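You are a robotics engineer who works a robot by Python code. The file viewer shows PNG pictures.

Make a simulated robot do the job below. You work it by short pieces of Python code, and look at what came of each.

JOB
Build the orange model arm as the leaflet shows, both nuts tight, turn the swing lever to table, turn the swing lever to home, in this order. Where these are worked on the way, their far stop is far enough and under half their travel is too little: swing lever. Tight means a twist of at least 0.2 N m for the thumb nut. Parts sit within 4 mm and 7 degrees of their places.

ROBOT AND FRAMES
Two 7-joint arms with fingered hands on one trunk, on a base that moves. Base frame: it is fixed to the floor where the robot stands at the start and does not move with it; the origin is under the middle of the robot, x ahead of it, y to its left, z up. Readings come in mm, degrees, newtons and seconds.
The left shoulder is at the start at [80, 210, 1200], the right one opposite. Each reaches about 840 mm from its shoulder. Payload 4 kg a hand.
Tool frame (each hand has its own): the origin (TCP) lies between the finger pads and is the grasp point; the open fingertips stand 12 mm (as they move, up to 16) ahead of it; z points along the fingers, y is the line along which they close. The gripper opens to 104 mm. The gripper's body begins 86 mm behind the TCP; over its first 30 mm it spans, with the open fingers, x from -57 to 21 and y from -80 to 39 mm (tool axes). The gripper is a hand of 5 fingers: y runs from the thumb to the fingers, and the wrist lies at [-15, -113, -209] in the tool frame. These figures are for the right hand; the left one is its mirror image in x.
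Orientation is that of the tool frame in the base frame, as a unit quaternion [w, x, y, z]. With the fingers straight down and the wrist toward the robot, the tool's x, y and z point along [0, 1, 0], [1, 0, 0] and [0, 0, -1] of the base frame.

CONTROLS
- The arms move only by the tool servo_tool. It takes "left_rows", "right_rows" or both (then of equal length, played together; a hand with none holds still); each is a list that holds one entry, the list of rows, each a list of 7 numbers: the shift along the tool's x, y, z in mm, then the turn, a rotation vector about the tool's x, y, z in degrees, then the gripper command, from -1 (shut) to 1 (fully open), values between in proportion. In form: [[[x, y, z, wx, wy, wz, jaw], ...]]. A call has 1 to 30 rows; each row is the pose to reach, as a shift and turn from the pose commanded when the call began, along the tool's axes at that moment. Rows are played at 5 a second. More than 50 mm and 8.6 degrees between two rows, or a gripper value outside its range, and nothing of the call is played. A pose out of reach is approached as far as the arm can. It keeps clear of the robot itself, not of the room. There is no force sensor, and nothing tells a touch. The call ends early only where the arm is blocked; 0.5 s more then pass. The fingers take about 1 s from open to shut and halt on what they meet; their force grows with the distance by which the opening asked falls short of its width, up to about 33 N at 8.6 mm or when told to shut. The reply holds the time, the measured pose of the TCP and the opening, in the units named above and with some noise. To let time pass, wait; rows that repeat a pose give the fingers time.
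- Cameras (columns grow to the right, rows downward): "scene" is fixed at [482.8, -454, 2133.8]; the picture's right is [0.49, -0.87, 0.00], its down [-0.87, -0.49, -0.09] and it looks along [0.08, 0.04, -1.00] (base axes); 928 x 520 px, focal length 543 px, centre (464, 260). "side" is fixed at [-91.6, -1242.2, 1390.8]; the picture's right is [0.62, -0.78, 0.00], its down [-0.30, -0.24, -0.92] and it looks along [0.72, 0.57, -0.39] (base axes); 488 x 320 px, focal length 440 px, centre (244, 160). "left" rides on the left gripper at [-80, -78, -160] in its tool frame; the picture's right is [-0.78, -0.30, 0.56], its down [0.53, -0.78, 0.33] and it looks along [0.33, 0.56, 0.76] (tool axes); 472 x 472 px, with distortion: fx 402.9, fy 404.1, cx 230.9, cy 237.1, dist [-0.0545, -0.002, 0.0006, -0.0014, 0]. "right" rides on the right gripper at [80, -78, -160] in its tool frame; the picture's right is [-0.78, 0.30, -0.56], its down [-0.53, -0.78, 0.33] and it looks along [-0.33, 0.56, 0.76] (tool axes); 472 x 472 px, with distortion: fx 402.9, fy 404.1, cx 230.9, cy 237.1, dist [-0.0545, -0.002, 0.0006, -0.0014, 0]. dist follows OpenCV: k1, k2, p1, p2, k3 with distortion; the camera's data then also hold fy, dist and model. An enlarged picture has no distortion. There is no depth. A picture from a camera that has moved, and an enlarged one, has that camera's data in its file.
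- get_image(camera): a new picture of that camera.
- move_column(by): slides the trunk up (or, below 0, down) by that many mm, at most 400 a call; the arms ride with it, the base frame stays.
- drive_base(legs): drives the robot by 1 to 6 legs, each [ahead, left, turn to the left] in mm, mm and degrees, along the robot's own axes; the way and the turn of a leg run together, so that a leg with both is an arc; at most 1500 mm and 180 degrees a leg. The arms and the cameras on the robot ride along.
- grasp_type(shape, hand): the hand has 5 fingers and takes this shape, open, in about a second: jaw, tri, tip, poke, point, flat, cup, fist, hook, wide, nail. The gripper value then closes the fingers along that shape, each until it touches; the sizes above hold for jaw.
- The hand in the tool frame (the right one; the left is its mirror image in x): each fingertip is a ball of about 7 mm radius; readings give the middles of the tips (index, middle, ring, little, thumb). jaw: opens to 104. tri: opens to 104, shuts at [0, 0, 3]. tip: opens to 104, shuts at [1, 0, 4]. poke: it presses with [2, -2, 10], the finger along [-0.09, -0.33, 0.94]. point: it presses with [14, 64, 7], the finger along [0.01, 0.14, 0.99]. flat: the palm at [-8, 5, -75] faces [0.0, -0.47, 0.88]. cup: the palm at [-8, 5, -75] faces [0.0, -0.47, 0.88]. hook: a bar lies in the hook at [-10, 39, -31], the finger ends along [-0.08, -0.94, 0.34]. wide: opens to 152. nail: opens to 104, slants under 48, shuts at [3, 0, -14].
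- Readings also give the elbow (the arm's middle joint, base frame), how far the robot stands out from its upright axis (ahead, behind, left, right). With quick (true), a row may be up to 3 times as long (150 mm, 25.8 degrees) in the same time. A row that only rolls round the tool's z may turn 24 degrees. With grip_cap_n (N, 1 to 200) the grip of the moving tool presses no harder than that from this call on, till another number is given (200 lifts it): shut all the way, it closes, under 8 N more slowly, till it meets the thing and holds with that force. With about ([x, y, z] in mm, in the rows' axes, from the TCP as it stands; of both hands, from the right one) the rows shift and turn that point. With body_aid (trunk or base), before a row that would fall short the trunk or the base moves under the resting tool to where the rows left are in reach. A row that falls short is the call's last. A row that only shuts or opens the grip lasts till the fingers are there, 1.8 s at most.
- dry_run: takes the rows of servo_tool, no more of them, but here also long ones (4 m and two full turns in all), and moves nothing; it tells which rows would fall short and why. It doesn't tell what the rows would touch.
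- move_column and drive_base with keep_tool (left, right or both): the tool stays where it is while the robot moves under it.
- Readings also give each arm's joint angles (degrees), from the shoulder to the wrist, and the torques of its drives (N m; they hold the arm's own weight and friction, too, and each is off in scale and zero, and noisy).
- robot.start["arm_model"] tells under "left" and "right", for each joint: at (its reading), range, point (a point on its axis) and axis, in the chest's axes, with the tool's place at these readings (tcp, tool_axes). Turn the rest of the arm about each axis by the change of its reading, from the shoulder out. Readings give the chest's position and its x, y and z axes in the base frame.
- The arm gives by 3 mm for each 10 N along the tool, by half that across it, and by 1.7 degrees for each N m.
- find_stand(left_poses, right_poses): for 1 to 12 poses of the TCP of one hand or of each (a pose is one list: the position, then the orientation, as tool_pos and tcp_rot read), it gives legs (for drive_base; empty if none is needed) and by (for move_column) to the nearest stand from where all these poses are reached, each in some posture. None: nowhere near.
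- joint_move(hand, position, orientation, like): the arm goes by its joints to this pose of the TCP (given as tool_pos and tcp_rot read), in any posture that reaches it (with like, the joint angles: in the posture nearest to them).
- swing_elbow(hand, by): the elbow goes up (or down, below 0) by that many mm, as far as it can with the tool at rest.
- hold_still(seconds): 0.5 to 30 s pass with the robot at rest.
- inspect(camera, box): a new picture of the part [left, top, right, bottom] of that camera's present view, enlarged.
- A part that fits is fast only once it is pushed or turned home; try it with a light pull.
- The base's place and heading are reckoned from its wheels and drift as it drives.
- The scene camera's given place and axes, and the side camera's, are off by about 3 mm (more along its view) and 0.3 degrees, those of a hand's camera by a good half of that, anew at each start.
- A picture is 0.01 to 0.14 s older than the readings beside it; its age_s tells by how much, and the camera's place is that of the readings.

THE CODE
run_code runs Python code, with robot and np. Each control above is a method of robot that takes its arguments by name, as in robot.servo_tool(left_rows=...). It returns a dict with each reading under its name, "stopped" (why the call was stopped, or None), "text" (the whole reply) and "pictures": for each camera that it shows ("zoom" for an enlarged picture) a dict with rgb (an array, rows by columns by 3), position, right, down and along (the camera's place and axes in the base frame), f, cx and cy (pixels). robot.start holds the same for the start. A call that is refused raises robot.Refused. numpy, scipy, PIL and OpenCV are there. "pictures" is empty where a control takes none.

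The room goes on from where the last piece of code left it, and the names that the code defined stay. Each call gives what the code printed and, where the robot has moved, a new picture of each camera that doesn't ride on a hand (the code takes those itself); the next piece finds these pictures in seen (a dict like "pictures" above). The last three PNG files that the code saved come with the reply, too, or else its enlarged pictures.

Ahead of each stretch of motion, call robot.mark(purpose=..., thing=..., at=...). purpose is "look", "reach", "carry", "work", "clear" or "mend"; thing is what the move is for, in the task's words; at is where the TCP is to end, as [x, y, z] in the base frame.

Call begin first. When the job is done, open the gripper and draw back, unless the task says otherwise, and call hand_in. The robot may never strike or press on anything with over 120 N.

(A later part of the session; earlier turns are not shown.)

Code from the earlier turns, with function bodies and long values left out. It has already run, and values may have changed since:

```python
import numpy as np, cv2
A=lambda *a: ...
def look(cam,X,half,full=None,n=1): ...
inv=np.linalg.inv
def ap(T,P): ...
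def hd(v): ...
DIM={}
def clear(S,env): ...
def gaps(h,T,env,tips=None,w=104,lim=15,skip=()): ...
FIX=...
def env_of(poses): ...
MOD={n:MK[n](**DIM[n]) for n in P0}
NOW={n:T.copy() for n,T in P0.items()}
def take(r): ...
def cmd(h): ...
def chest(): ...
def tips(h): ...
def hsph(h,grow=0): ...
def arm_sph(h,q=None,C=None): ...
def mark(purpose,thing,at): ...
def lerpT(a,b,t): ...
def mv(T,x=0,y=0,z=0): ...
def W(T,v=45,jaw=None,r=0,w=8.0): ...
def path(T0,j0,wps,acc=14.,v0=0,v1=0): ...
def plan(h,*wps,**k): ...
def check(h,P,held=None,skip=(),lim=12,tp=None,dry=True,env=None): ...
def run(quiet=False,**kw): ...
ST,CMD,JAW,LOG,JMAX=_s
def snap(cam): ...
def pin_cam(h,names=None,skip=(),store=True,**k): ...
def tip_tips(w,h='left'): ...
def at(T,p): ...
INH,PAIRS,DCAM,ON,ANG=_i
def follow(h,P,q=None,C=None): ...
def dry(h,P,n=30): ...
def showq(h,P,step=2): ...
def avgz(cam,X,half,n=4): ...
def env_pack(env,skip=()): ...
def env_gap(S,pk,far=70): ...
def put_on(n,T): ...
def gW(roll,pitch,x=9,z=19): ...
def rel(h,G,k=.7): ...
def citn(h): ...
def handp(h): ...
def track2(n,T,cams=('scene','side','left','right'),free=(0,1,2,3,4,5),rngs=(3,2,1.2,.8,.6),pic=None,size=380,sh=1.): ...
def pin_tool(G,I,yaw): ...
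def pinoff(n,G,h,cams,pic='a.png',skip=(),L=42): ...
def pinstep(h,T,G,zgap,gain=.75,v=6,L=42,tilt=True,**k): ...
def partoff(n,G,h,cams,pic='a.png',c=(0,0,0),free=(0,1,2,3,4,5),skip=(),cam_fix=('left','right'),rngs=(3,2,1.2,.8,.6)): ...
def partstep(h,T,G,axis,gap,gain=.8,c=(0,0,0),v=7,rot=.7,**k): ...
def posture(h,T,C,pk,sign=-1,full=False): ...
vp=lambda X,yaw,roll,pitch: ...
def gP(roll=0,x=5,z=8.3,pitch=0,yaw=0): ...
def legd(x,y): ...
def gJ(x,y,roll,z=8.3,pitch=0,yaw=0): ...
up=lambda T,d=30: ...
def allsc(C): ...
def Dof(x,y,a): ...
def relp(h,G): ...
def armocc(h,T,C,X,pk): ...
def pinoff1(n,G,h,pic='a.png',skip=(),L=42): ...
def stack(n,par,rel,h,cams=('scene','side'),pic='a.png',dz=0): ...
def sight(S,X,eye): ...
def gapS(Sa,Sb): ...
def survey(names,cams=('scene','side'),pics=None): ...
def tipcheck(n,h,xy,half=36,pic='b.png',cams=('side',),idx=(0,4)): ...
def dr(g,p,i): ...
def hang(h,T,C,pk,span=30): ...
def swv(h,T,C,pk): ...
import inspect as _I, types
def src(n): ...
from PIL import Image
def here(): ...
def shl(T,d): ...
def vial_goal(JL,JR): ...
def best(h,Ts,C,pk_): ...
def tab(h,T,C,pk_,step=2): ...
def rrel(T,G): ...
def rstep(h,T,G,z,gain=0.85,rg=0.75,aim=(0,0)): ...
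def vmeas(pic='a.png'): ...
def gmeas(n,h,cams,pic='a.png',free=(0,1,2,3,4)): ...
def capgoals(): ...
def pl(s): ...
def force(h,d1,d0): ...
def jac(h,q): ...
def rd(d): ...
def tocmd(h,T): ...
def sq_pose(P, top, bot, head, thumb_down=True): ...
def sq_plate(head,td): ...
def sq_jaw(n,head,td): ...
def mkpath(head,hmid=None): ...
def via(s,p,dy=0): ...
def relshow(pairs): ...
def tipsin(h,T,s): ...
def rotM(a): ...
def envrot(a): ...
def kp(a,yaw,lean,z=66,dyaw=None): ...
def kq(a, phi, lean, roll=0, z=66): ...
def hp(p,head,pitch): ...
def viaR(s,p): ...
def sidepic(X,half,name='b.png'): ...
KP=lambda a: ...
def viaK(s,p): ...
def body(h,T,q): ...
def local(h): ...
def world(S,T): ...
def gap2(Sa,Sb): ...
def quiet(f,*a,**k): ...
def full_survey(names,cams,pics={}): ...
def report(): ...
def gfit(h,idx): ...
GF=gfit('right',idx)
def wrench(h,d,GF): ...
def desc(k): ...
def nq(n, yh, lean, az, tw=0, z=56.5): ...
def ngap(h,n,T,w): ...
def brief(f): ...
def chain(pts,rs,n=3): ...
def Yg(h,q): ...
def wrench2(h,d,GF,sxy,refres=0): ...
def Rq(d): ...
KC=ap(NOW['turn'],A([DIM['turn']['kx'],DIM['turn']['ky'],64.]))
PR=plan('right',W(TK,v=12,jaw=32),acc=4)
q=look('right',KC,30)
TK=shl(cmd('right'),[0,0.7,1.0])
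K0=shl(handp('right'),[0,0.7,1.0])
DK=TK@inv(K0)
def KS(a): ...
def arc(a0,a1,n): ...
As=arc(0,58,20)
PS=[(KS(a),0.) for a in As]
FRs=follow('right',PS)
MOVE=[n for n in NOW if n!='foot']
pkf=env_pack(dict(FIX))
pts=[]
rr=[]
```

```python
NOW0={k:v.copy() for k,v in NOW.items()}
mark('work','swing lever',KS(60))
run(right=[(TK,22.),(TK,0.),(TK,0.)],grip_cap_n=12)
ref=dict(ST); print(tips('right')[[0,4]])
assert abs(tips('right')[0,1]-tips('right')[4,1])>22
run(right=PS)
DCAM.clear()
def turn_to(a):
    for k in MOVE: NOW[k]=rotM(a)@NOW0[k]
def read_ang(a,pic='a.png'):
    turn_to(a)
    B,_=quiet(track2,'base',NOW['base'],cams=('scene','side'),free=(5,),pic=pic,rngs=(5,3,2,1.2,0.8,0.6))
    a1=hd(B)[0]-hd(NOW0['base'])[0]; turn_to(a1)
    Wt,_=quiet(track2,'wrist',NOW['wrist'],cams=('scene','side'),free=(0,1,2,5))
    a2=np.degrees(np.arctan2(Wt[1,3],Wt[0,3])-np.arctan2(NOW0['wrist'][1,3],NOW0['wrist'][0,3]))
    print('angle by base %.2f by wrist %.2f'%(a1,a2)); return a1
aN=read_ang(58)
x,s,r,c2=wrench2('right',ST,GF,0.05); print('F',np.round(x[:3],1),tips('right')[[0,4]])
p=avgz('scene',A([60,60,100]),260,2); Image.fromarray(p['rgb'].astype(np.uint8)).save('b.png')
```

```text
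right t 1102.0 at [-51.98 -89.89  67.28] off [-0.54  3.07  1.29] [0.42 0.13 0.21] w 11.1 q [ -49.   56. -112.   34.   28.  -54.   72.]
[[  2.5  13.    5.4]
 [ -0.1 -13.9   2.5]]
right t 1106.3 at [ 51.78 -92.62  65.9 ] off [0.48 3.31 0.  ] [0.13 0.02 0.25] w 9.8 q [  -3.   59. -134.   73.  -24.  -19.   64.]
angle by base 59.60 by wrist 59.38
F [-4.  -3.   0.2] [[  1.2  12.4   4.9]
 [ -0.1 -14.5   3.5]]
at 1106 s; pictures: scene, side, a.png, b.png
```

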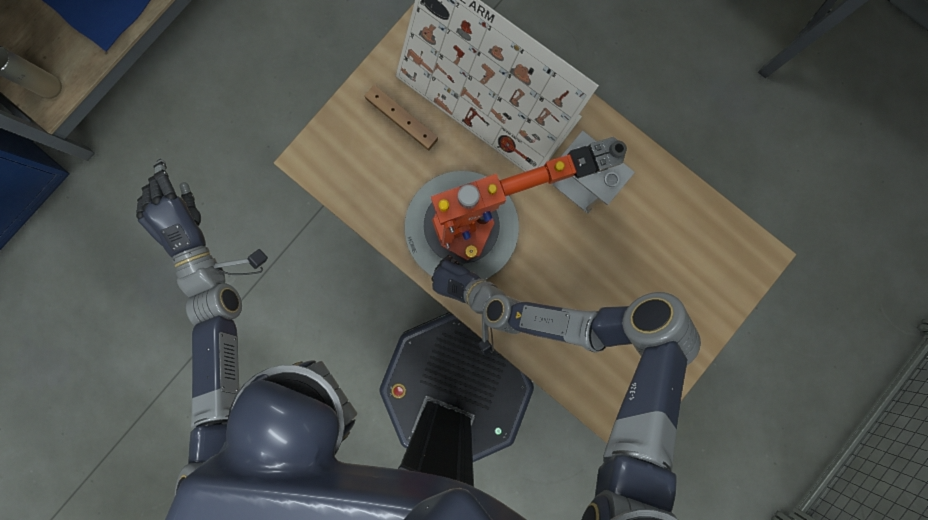

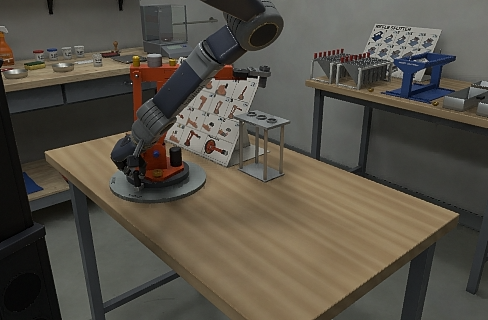

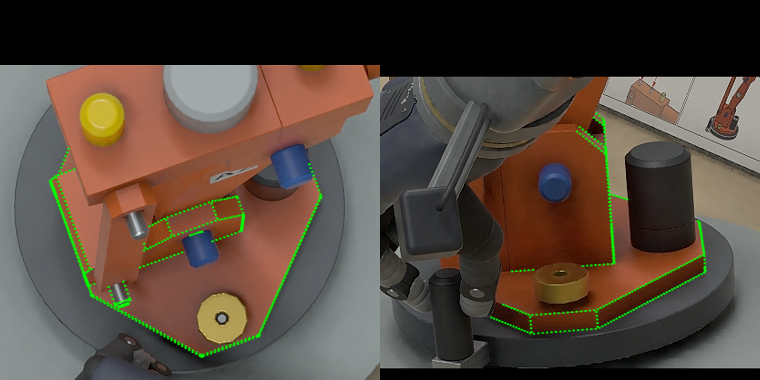

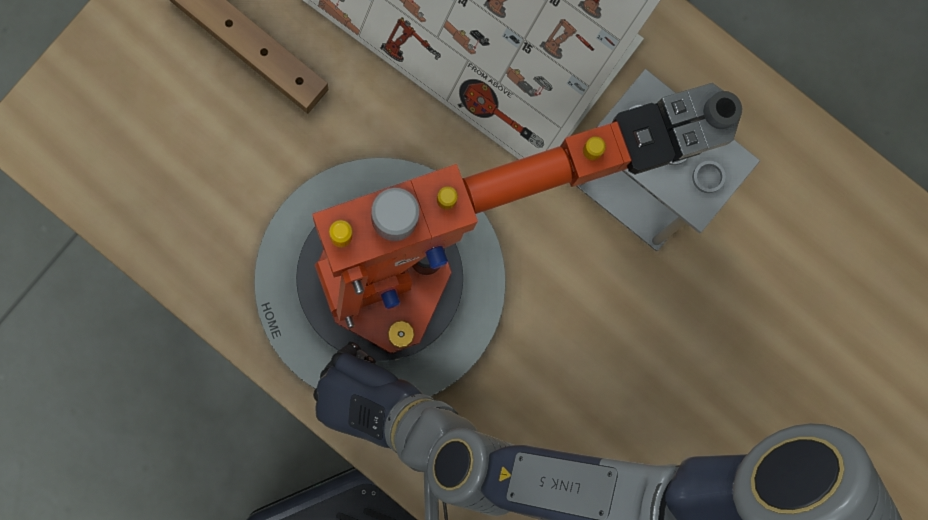

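```python
KN=ap(NOW['turn'],A([DIM['turn']['kx'],DIM['turn']['ky'],64.]))
quiet(pin_cam,'right',store=False)
print('knob in tool',np.round(ap(inv(handp('right')),KN),2),tips('right')[[0,4]])
Image.fromarray((255*(snap('right')['rgb']/255.)**0.7).astype(np.uint8)).resize((800,800)).save('a.png')
sidepic(mv(at(np.eye(4),KN),z=-20)[:3,3],60)
q=look('right',KN,30); Image.fromarray((255*(q['rgb']/255.)**0.7).astype(np.uint8)).resize((600,600)).save('c.png')
```

```text
knob in tool [ 0.18 -1.99  3.49] [[  1.2  12.4   4.9]
 [ -0.1 -14.5   3.5]]
at 1106 s; pictures: a.png, b.png, c.png
```

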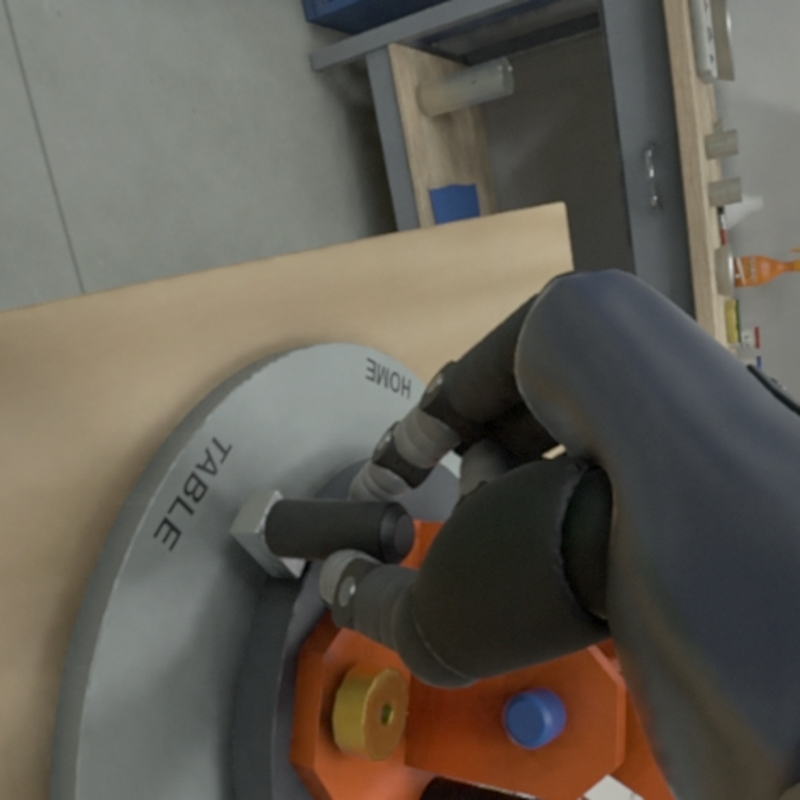

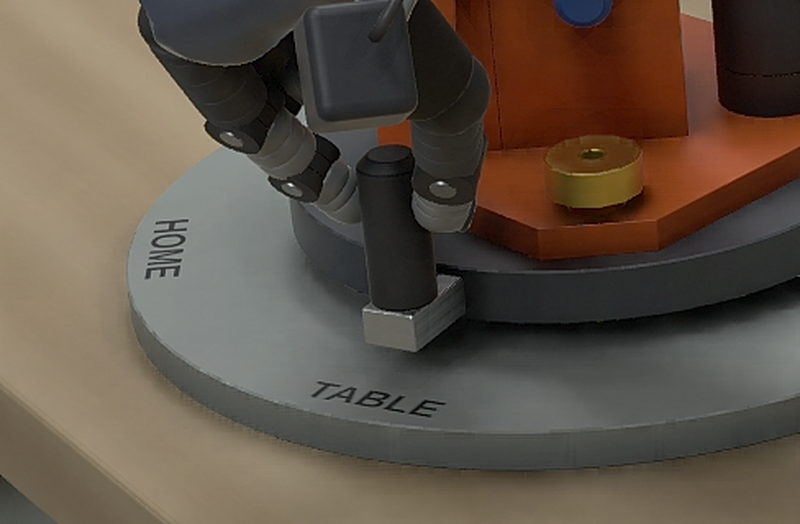

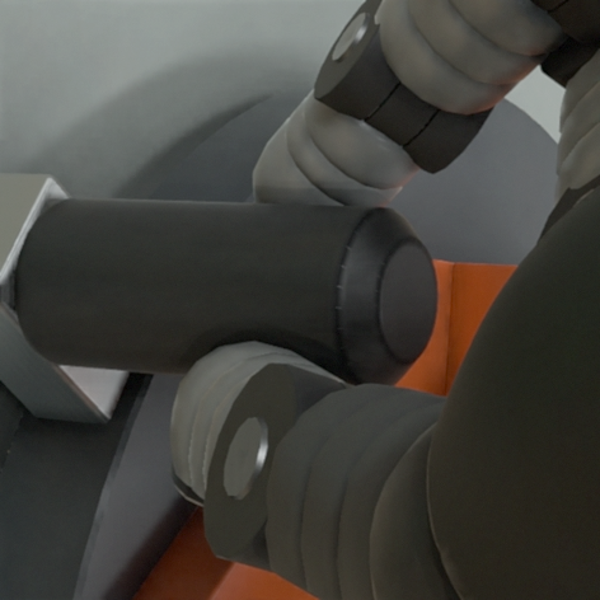

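```python
mark('work','swing lever',KS(60))
ref=dict(ST)
run(right=[(KS(59),0.),(KS(60),0.)])
aN=read_ang(60.3)
print('dF',force('right',ST,ref),tips('right')[[0,4]])
sidepic(mv(at(np.eye(4),KN),z=-20)[:3,3],60)
```

```text
right t 1106.9 at [ 53.88 -91.31  66.4 ] off [-0.68  2.86  0.52] [0.07 0.1  0.2 ] w 9.7 q [  -2.   59. -134.   73.  -25.  -16.   63.]
angle by base 59.98 by wrist 59.81
dF (array([ 1.6, -2.4,  0.1]), -0.3) [[  1.8  12.7   4.4]
 [ -0.1 -14.5   3.5]]
at 1107 s; pictures: scene, side, a.png, b.png
```

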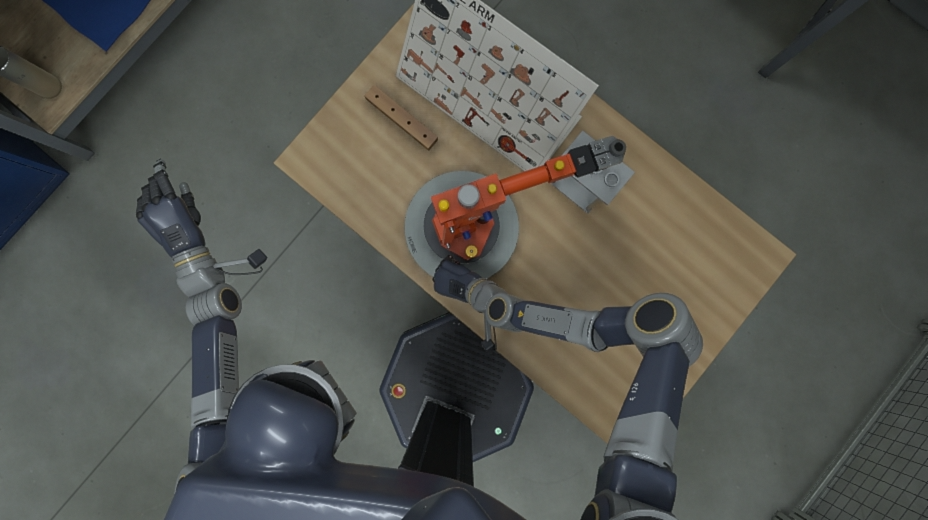

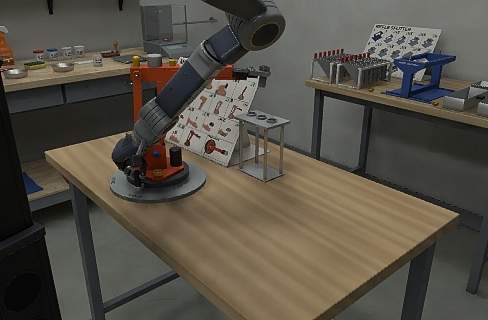

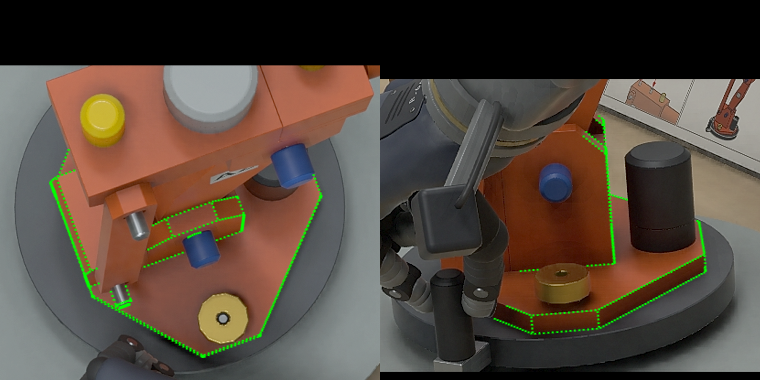

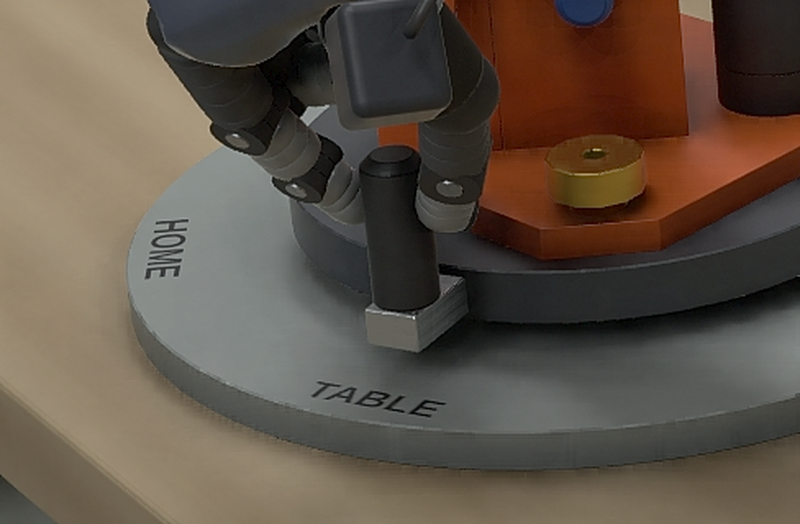

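```python
take(robot.hold_still(seconds=1.0))
PB=[(KS(a),0.) for a in arc(60,0,20)]
print(dry('right',PB))
mark('work','swing lever',KS(0))
run(right=PB)
aN=read_ang(0.3)
x,s,r,c2=wrench2('right',ST,GF,0.05); print('F',np.round(x[:3],1),tips('right')[[0,4]],ST['right_elbow'])
sidepic(mv(at(np.eye(4),KC),z=-20)[:3,3],60)
```

```text
every row is in reach
right t 1112.3 at [-50.68 -90.86  67.18] off [0.77 2.09 1.19] [0.07 0.26 0.35] w 10.4 q [ -47.   53. -102.   35.   19.  -56.   68.]
angle by base 0.50 by wrist 0.47
F [-2.2  0.3  2.8] [[  0.4  13.3   5.1]
 [  2.1 -14.7   3.3]] [484.2, -573.7, 1280.6]
at 1112 s; pictures: scene, side, a.png, b.png
```

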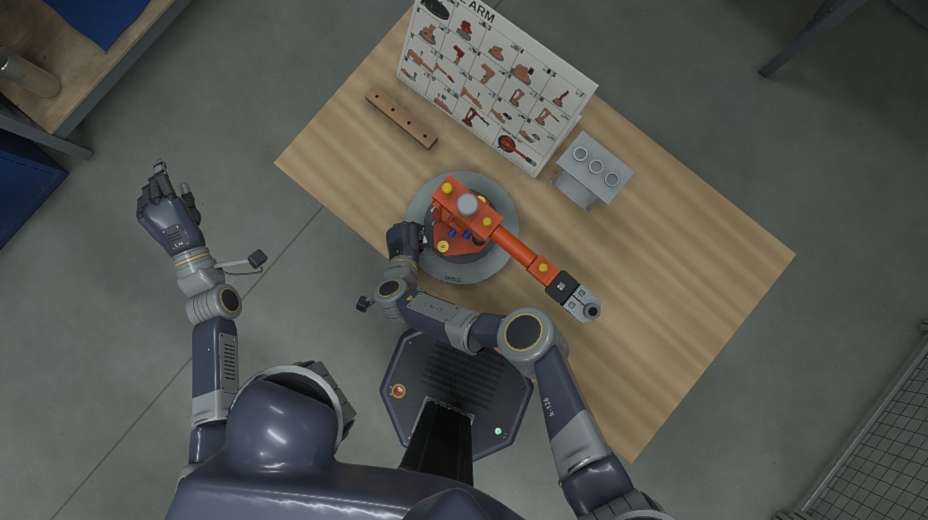

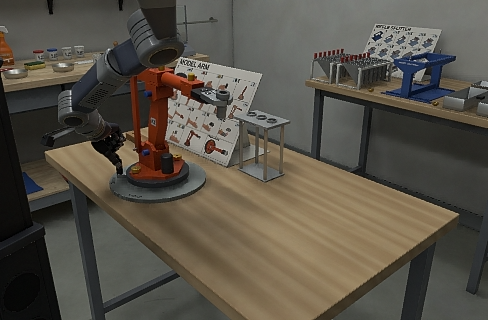

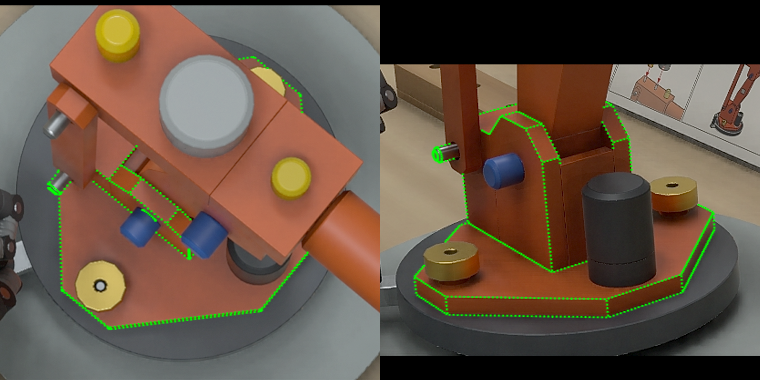

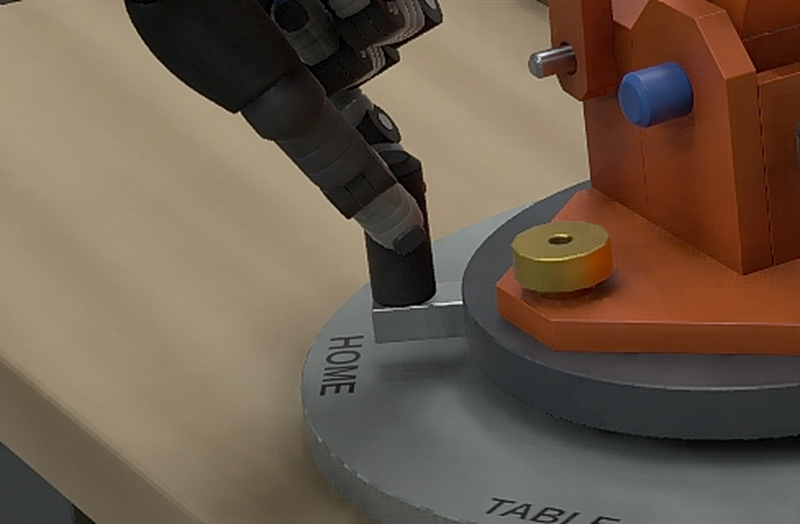

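```python
Kh=KS(-1.0); Kn=KS(-0.3)
END=at(lerpT(KS(0),KS(25),1.0),A([-10,-235,175]))
Pw=path(Kn,32.,[W(shl(Kn,[0,0,-42]),v=14,jaw=34,r=18),W(END,v=30,jaw=70)],acc=6)
check('right',Pw,lim=45,tp=lambda w:tip_tips(w,'right')); showq('right',Pw,2)
pk0=env_pack(env_of(NOW))
for i in range(1,len(Pw),2):
    an,gp,m,Q,E=swv('right',Pw[i][0],chest(),pk0); print(i,int(min(gp[k] for k in range(len(an)) if an[k]>=0)),end='; ')
```

```text
right 12 rows; margin 32 end q [-42.  25. -62.  80. -19. -72.  26.] gaps {'turn/tip': (7.1, 0), 'base/tip': (18.7, 0), 'nut2/tip': (27.0, 0), 'link/f3': (27.6, 0)}
  dry: every row is in reach
   [-52. -94.  69.] [-48  46 -80  34   2 -57  61] 32
   [ -57. -103.   88.] [-50  41 -59  38 -12 -60  52] 36
   [ -52. -130.  114.] [-49  37 -53  50 -17 -65  44] 48
   [ -33. -177.  141.] [-46  30 -55  65 -20 -69  35] 46
   [ -18. -214.  163.] [-44  26 -58  75 -20 -70  29] 45
   [ -11. -233.  174.] [-42  25 -61  79 -19 -72  26] 43
1 44; 3 43; 5 32; 7 26; 9 22; 11 21;
at 1112 s; pictures: scene, side
```

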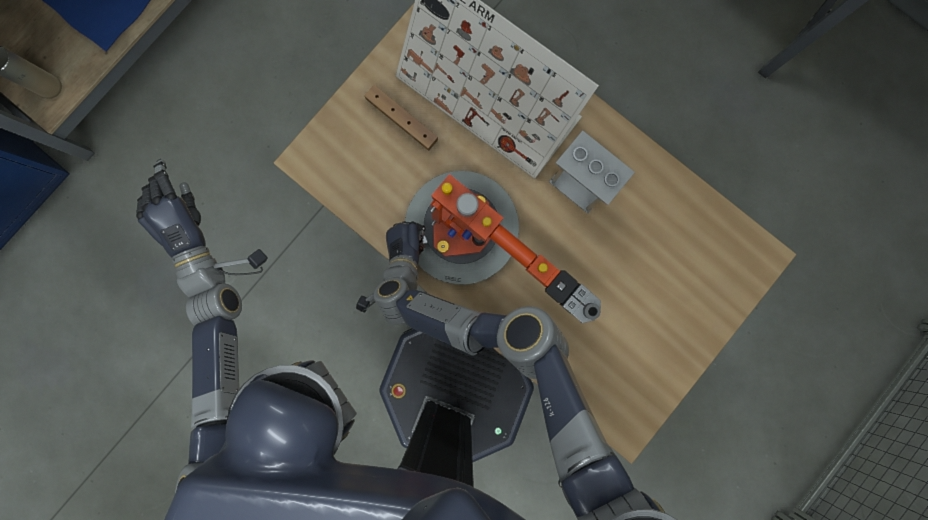

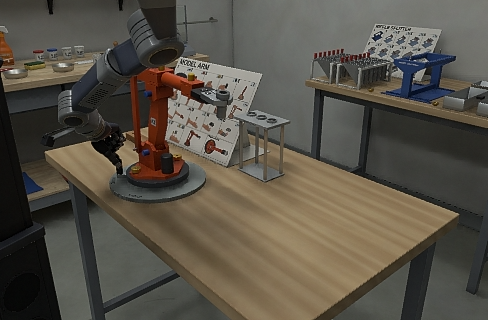

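```python
Sb=np.vstack([hsph('left'),arm_sph('left')]); SR_=local('right')
for p_ in ((-70,-230,130),(-90,-250,130),(-60,-280,120),(-40,-300,130)):
    END=at(KS(0),A(p_))
    Pw=path(Kn,32.,[W(shl(Kn,[0,0,-42]),v=14,jaw=34,r=18),W(END,v=30,jaw=70)],acc=6)
    o=[]
    for i in range(1,len(Pw),2):
        an,gp,m,Q,E=swv('right',Pw[i][0],chest(),pk0); o.append(int(min(gp[k] for k in range(len(an)) if an[k]>=0)))
    F_=follow('right',Pw)
    print(p_,o,'left arm',int(gap2(np.vstack([world(SR_,END),arm_sph('right',F_[-1][0])]),Sb)),np.round(F_[-1][0]),dry('right',Pw))
```

```text
(-70, -230, 130) [44, 47, 57, 83, 120] left arm 96 [-80.  40. -16.  39. -36. -70.  47.] every row is in reach
(-90, -250, 130) [44, 47, 62, 120, 120, 120] left arm 69 [-85.  46. -11.  27. -40. -67.  50.] every row is in reach
(-60, -280, 120) [44, 47, 56, 88, 120, 120] left arm 75 [-90.  41.  -8.  34. -42. -71.  52.] every row is in reach
(-40, -300, 130) [44, 46, 52, 74, 120, 120, 120] left arm 72 [-92.  38.  -8.  41. -41. -76.  51.] every row is in reach
at 1112 s; pictures: scene, side
```

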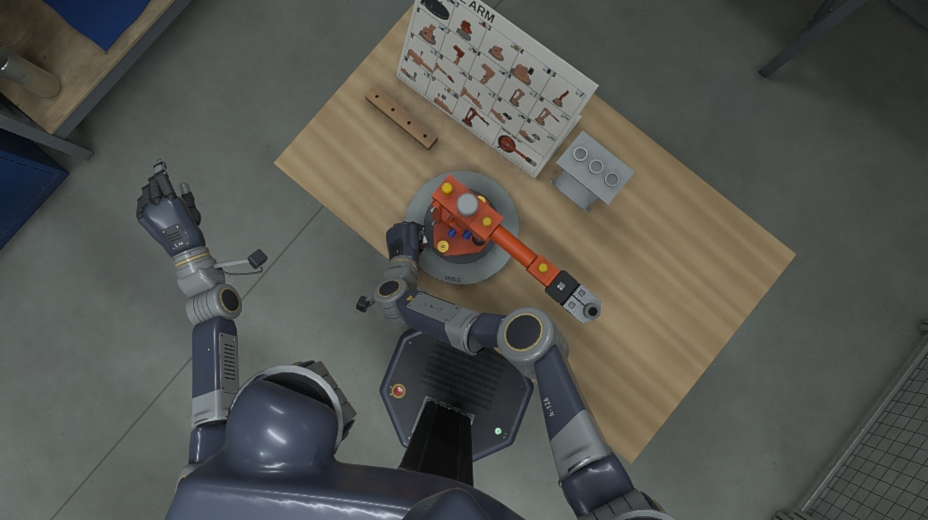

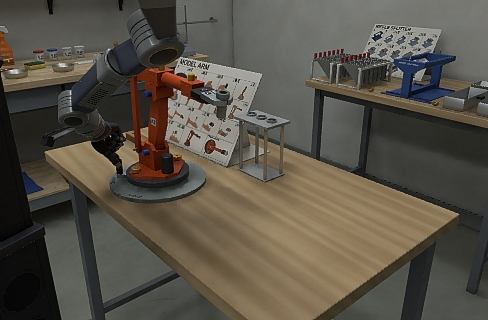

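```python
END=at(KS(0),A([-70,-240,135.]))
mark('work','swing lever',Kh)
run(right=[(KS(-0.6),0.),(Kh,0.)])
Pw=[(Kn,22.),(Kn,32.)]+path(Kn,32.,[W(shl(Kn,[0,0,-42]),v=14,jaw=34,r=18),W(END,v=30,jaw=100)],acc=6)
check('right',Pw[2:],lim=20,tp=lambda w:tip_tips(w,'right'))
Lc=cmd('left'); PLo=[(Lc,float(w)) for w in np.interp(range(len(Pw)),[0,4,len(Pw)-1],[50,50,100])]
mark('clear','swing lever',END)
run(right=Pw,left=PLo)
DCAM.clear()
aN=read_ang(0.0)
quiet(pin_cam,'right',store=False)
full_survey(['base','motor','nut1','nut2','A2','blue2','elbow','blue1','link','tube','yel2','wrist','yel1','grip','jawL','jawR','vial','gcap','ycap'],('scene','side','right'))
report()
ps=[avgz('side',A([120,0,200]),230,2),avgz('scene',A([120,0,250]),230,2)]
Image.fromarray((255*(ps[0]['rgb']/255.)**0.8).astype(np.uint8)).resize((1100,int(1100*ps[0]['rgb'].shape[0]/ps[0]['rgb'].shape[1])),Image.LANCZOS).save('a.png')
Image.fromarray(ps[1]['rgb'].astype(np.uint8)).save('b.png'); Image.fromarray(snap('right')['rgb']).resize((800,800)).save('c.png')
```

```text
right t 1112.9 at [-51.24 -90.56  67.08] off [1.78 1.43 1.1 ] [-0.14  0.12  0.59] w 10.4 q [ -48.   53. -101.   34.   19.  -56.   68.]
right 12 rows; margin 24 end q [-83.  40. -12.  39. -39. -71.  47.] gaps {'turn/tip': (7.1, 0), 'base/tip': (18.6, 0)}
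  dry: every row is in reach
left t 1116.9 at [-409.22 -291.95  349.3 ] off [ 0.78 -1.95 -0.7 ] [ 0.04 -0.01  0.01] w 100.2 q [-33. -51.  61.  94.  64.  32. -17.]
right t 1116.9 at [ -67.94 -240.83  136.07] off [ 2.06 -0.83  1.07] [0.04 0.01 0.41] w 97.2 q [-65.  59. -95.  40.  24. -74.  71.]
angle by base 0.18 by wrist 0.17
base [447, 735, 53] 0.15 0.84 [-0.05  0.13 -0.17  0.    0.09 -0.  ]
motor [91, 198, 80] 0.14 0.85 [ 0.    0.11 -0.05]
nut1 [27, 129] 0.10 0.90 [-0.1   0.    0.11]
nut2 [116, 143] 0.15 0.77 [ 0.08  0.04 -0.1 ]
A2 [32, 284] 0.08 0.94 [-0.47  0.13 -0.09 -0.13 -0.42  0.35]
blue2 [69, 85] 0.12 0.79 [ 0.04  0.01 -0.01]
elbow [409, 452] 0.14 0.87 [ 0.06 -0.47 -0.1   0.19 -0.1   0.05]
blue1 [76, 86] 0.12 0.81 [ 0.07 -0.33 -0.09]
link [102, 562] 0.15 0.85 [-0.16 -0.24 -0.12  0.23  0.13  0.1 ]
tube [227, 149] 0.13 0.82 [-0.16 -0.22  0.03 -0.15  0.04]
yel2 [84, 84] 0.12 0.95 [-0.08 -0.4  -0.  ]
wrist [304, 248] 0.10 0.81 [-0.05 -0.07  0.05  0.02  0.01 -0.11]
yel1 [86, 85] 0.13 0.88 [ 0.77 -0.32  0.25]
grip [369, 260] 0.22 0.69 [ 0.13  0.94 -0.23  0.64  0.31  0.19]
jawL [154, 106] 0.12 0.81 [ 0.16  0.96 -0.25 -0.15  0.28 -0.26]
jawR [178, 171] 0.11 0.83 [ 0.16  1.1  -0.13 -0.02  0.18  0.11]
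vial [150, 209] 0.08 0.83 [ 0.26  1.02 -0.29 -0.16  0.2 ]
gcap [215, 172] 0.13 0.92 [-0.05 -0.48 -0.01  0.08 -0.32]
ycap [126, 75] 0.14 0.84 [-0.11 -0.55 -0.12]
base   on turn   [-0.2  0.5 36.1] [0.2 0.2 0. ]
motor  on base   [52.3 -0.3 10.3] [-0.2 -0.2  0.5]
nut1   on base   [ 0.2 65.   9.9] [   0.2   -0.3 -154.5]
nut2   on base   [  0.1 -66.8  10. ] [   0.2   -0.3 -163.4]
A2     on base   [ 0.8 -0.3 60.9] [-0.2 -0.1  0.3]
blue2  on base   [  0.2 -41.6  59.7] [ 47.1  95.6 -95.7]
elbow  on A2     [ 41.1  -0.5 170.8] [ 0.2  1.4 -0.3]
blue1  on elbow  [  0.1 -41.9  -0.5] [89.8 -0.9  1.4]
link   on base   [-38.  -30.9 165.7] [  -0.  -176.4   -0. ]
link   on elbow  [-78.1 -31.  -67.9] [   0.  -177.7   -0.1]
tube   on elbow  [79.5 -0.4 40.1] [ 0.2  0.4 -0.8]
yel2   on elbow  [16.6 -0.2 74. ] [-0.1 -0.7 -0.1]
wrist  on tube   [ 64.   -0.2 -17.8] [-0.1  1.  -0.4]
yel1   on wrist  [-0.5  0.2 50.6] [-0.1 -1.2  0.5]
grip   on wrist  [47.5  0.3  9.1] [-0.   2.7 -0.1]
jawL   on grip   [34.6 14.   7.7] [0.3 3.5 0.2]
jawR   on grip   [ 34.5 -13.7   7.2] [0.5 3.1 0. ]
vial   on jawR   [ 32.5  13.5 -34.8] [-0.4  0.6  0.8]
gcap   on elbow  [-28.1   0.1  57.9] [-0.3  0.2 64.4]
ycap   on elbow  [-74.    0.3  57.9] [ 0.2  0.1 -0.1]
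at 1117 s; pictures: scene, side, a.png, b.png, c.png
```

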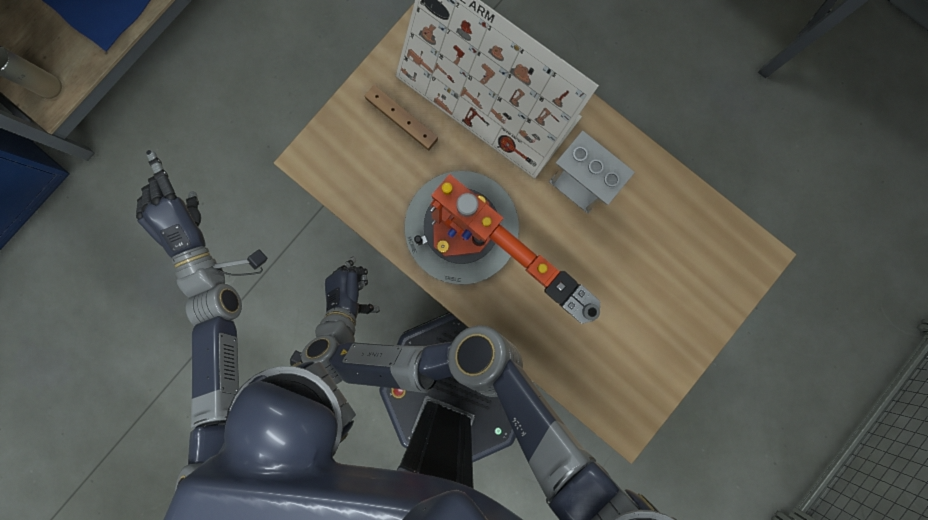

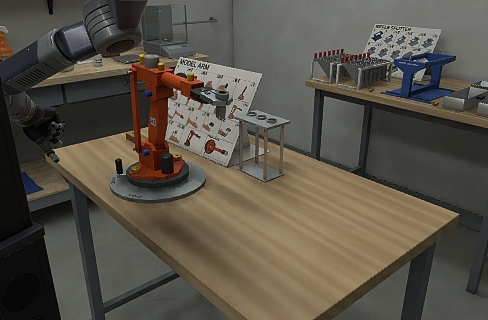

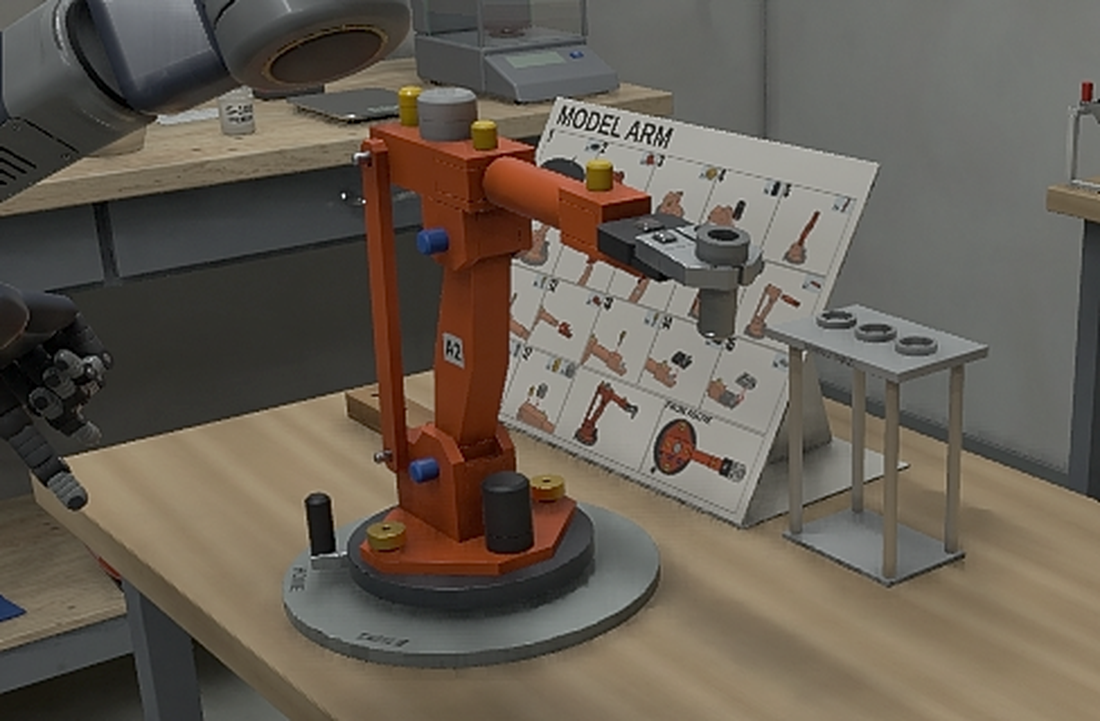

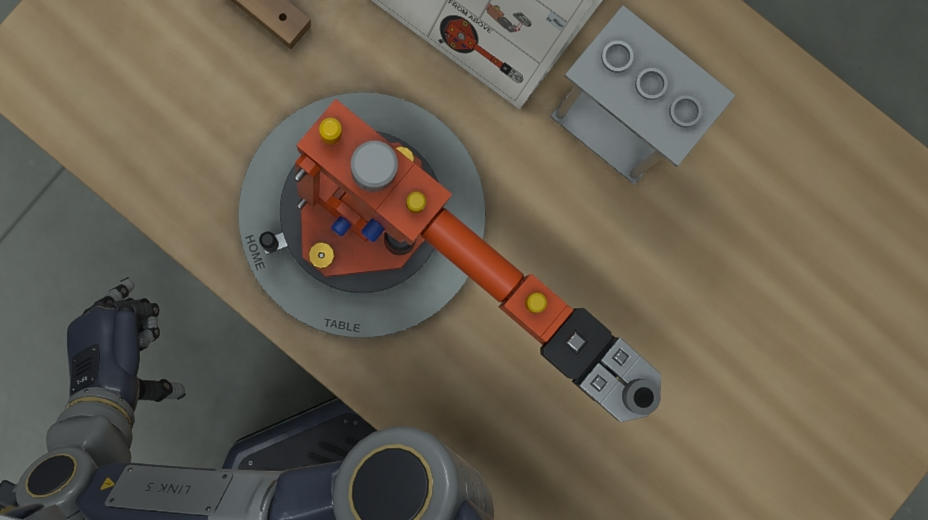

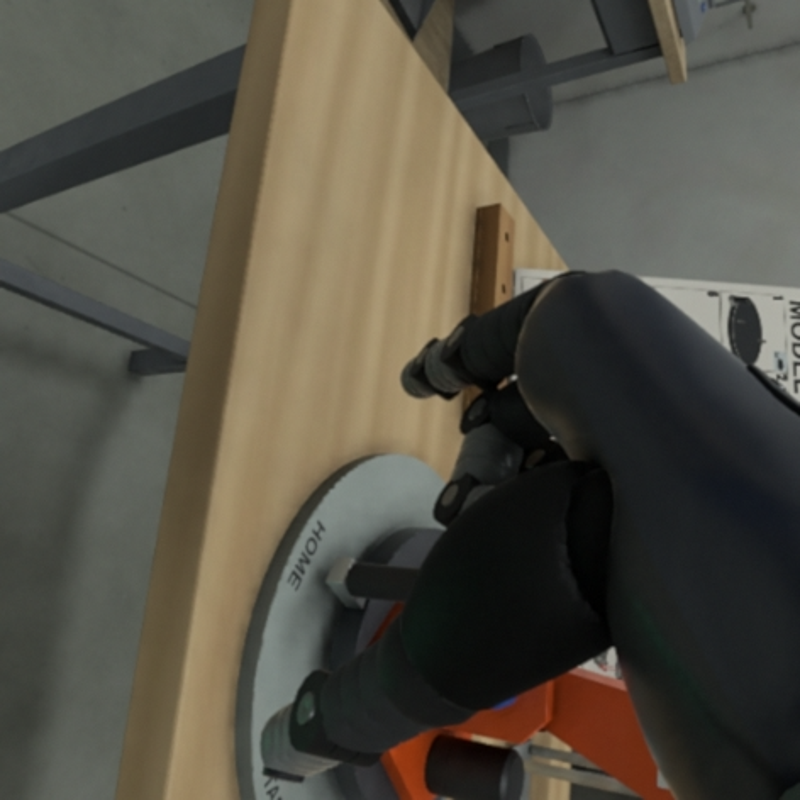

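```python
s0=robot.start['pictures']; 
a=np.hstack([s0['scene']['rgb'],snap('scene')['rgb']]); Image.fromarray(a).save('a.png')
b=np.hstack([s0['side']['rgb'],snap('side')['rgb']]); Image.fromarray(b).resize((1708,560),Image.LANCZOS).save('b.png')
print(np.round(hd(NOW['jawL']),1),np.round(np.degrees(np.arcsin(-NOW['jawR'][2,0])),1),np.round(np.degrees(np.arcsin(-NOW['grip'][2,0])),1))
```

```text
[-1.  89.  -4.   2.5] 8.5 5.5
at 1117 s; pictures: a.png, b.png
```

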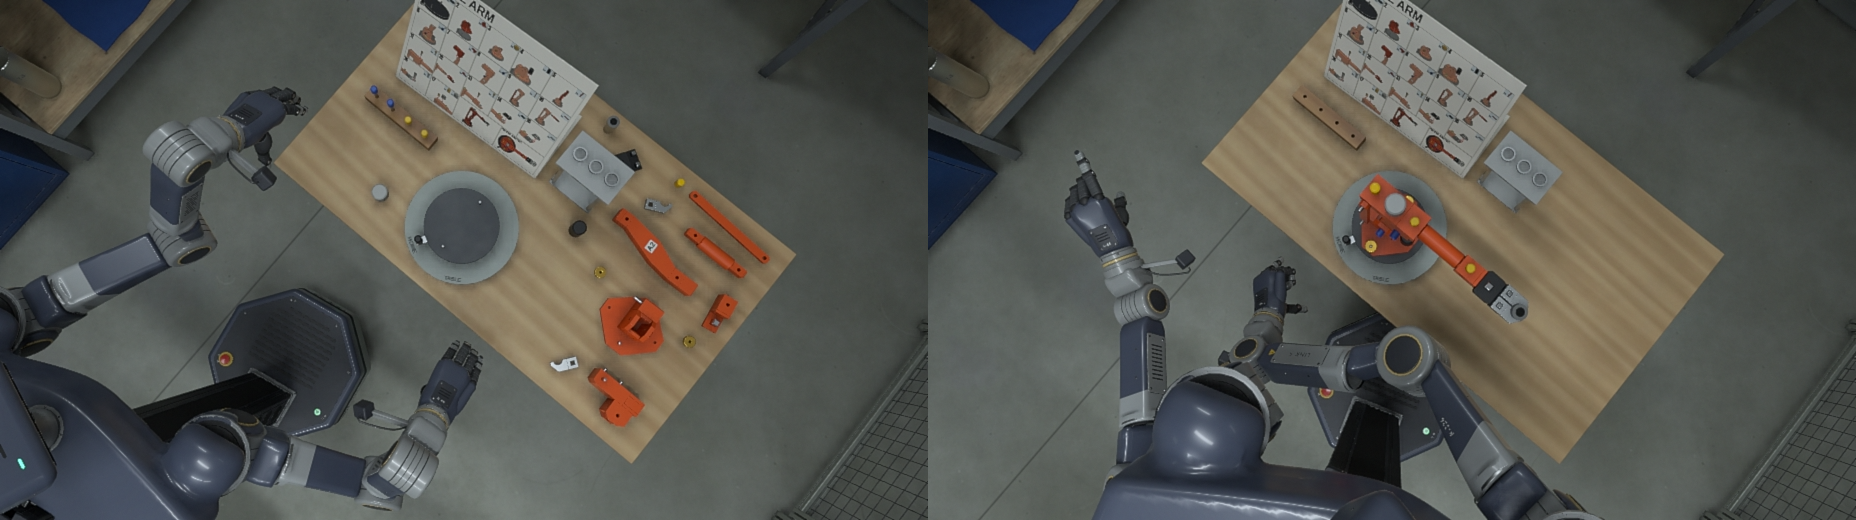

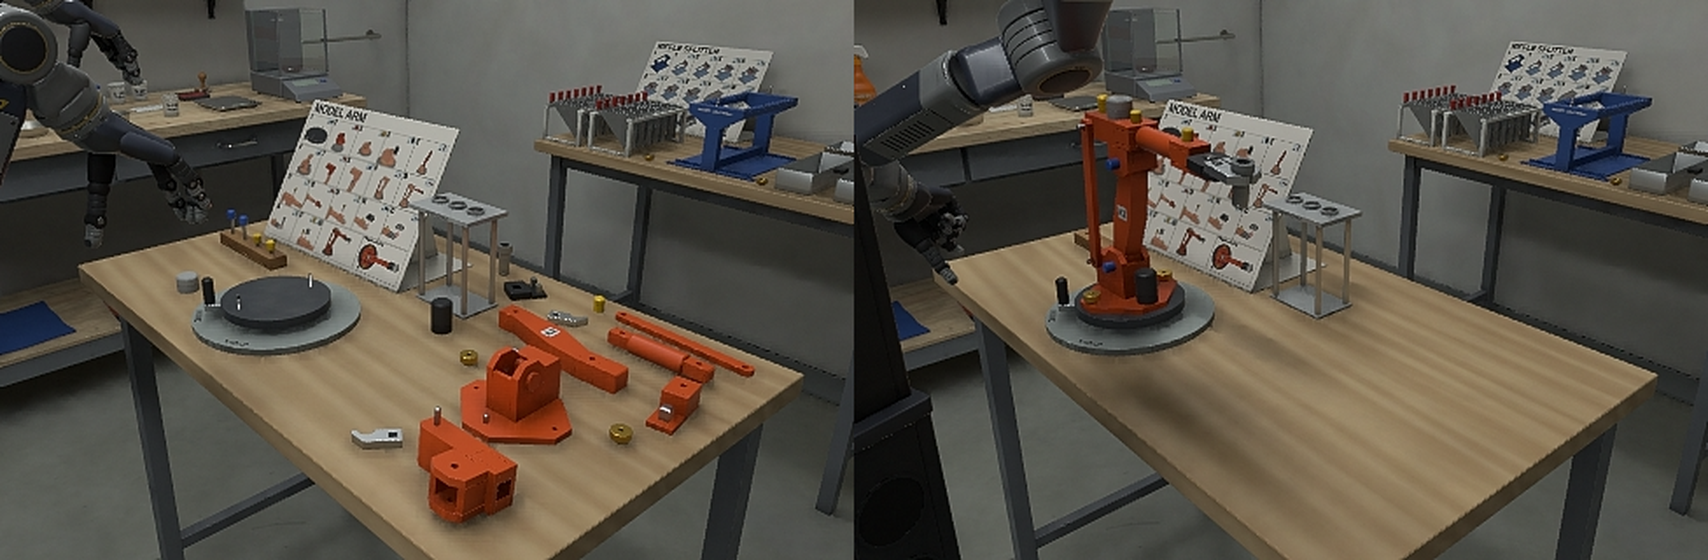

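Request:
hand_in()

```text
Handed in.
```

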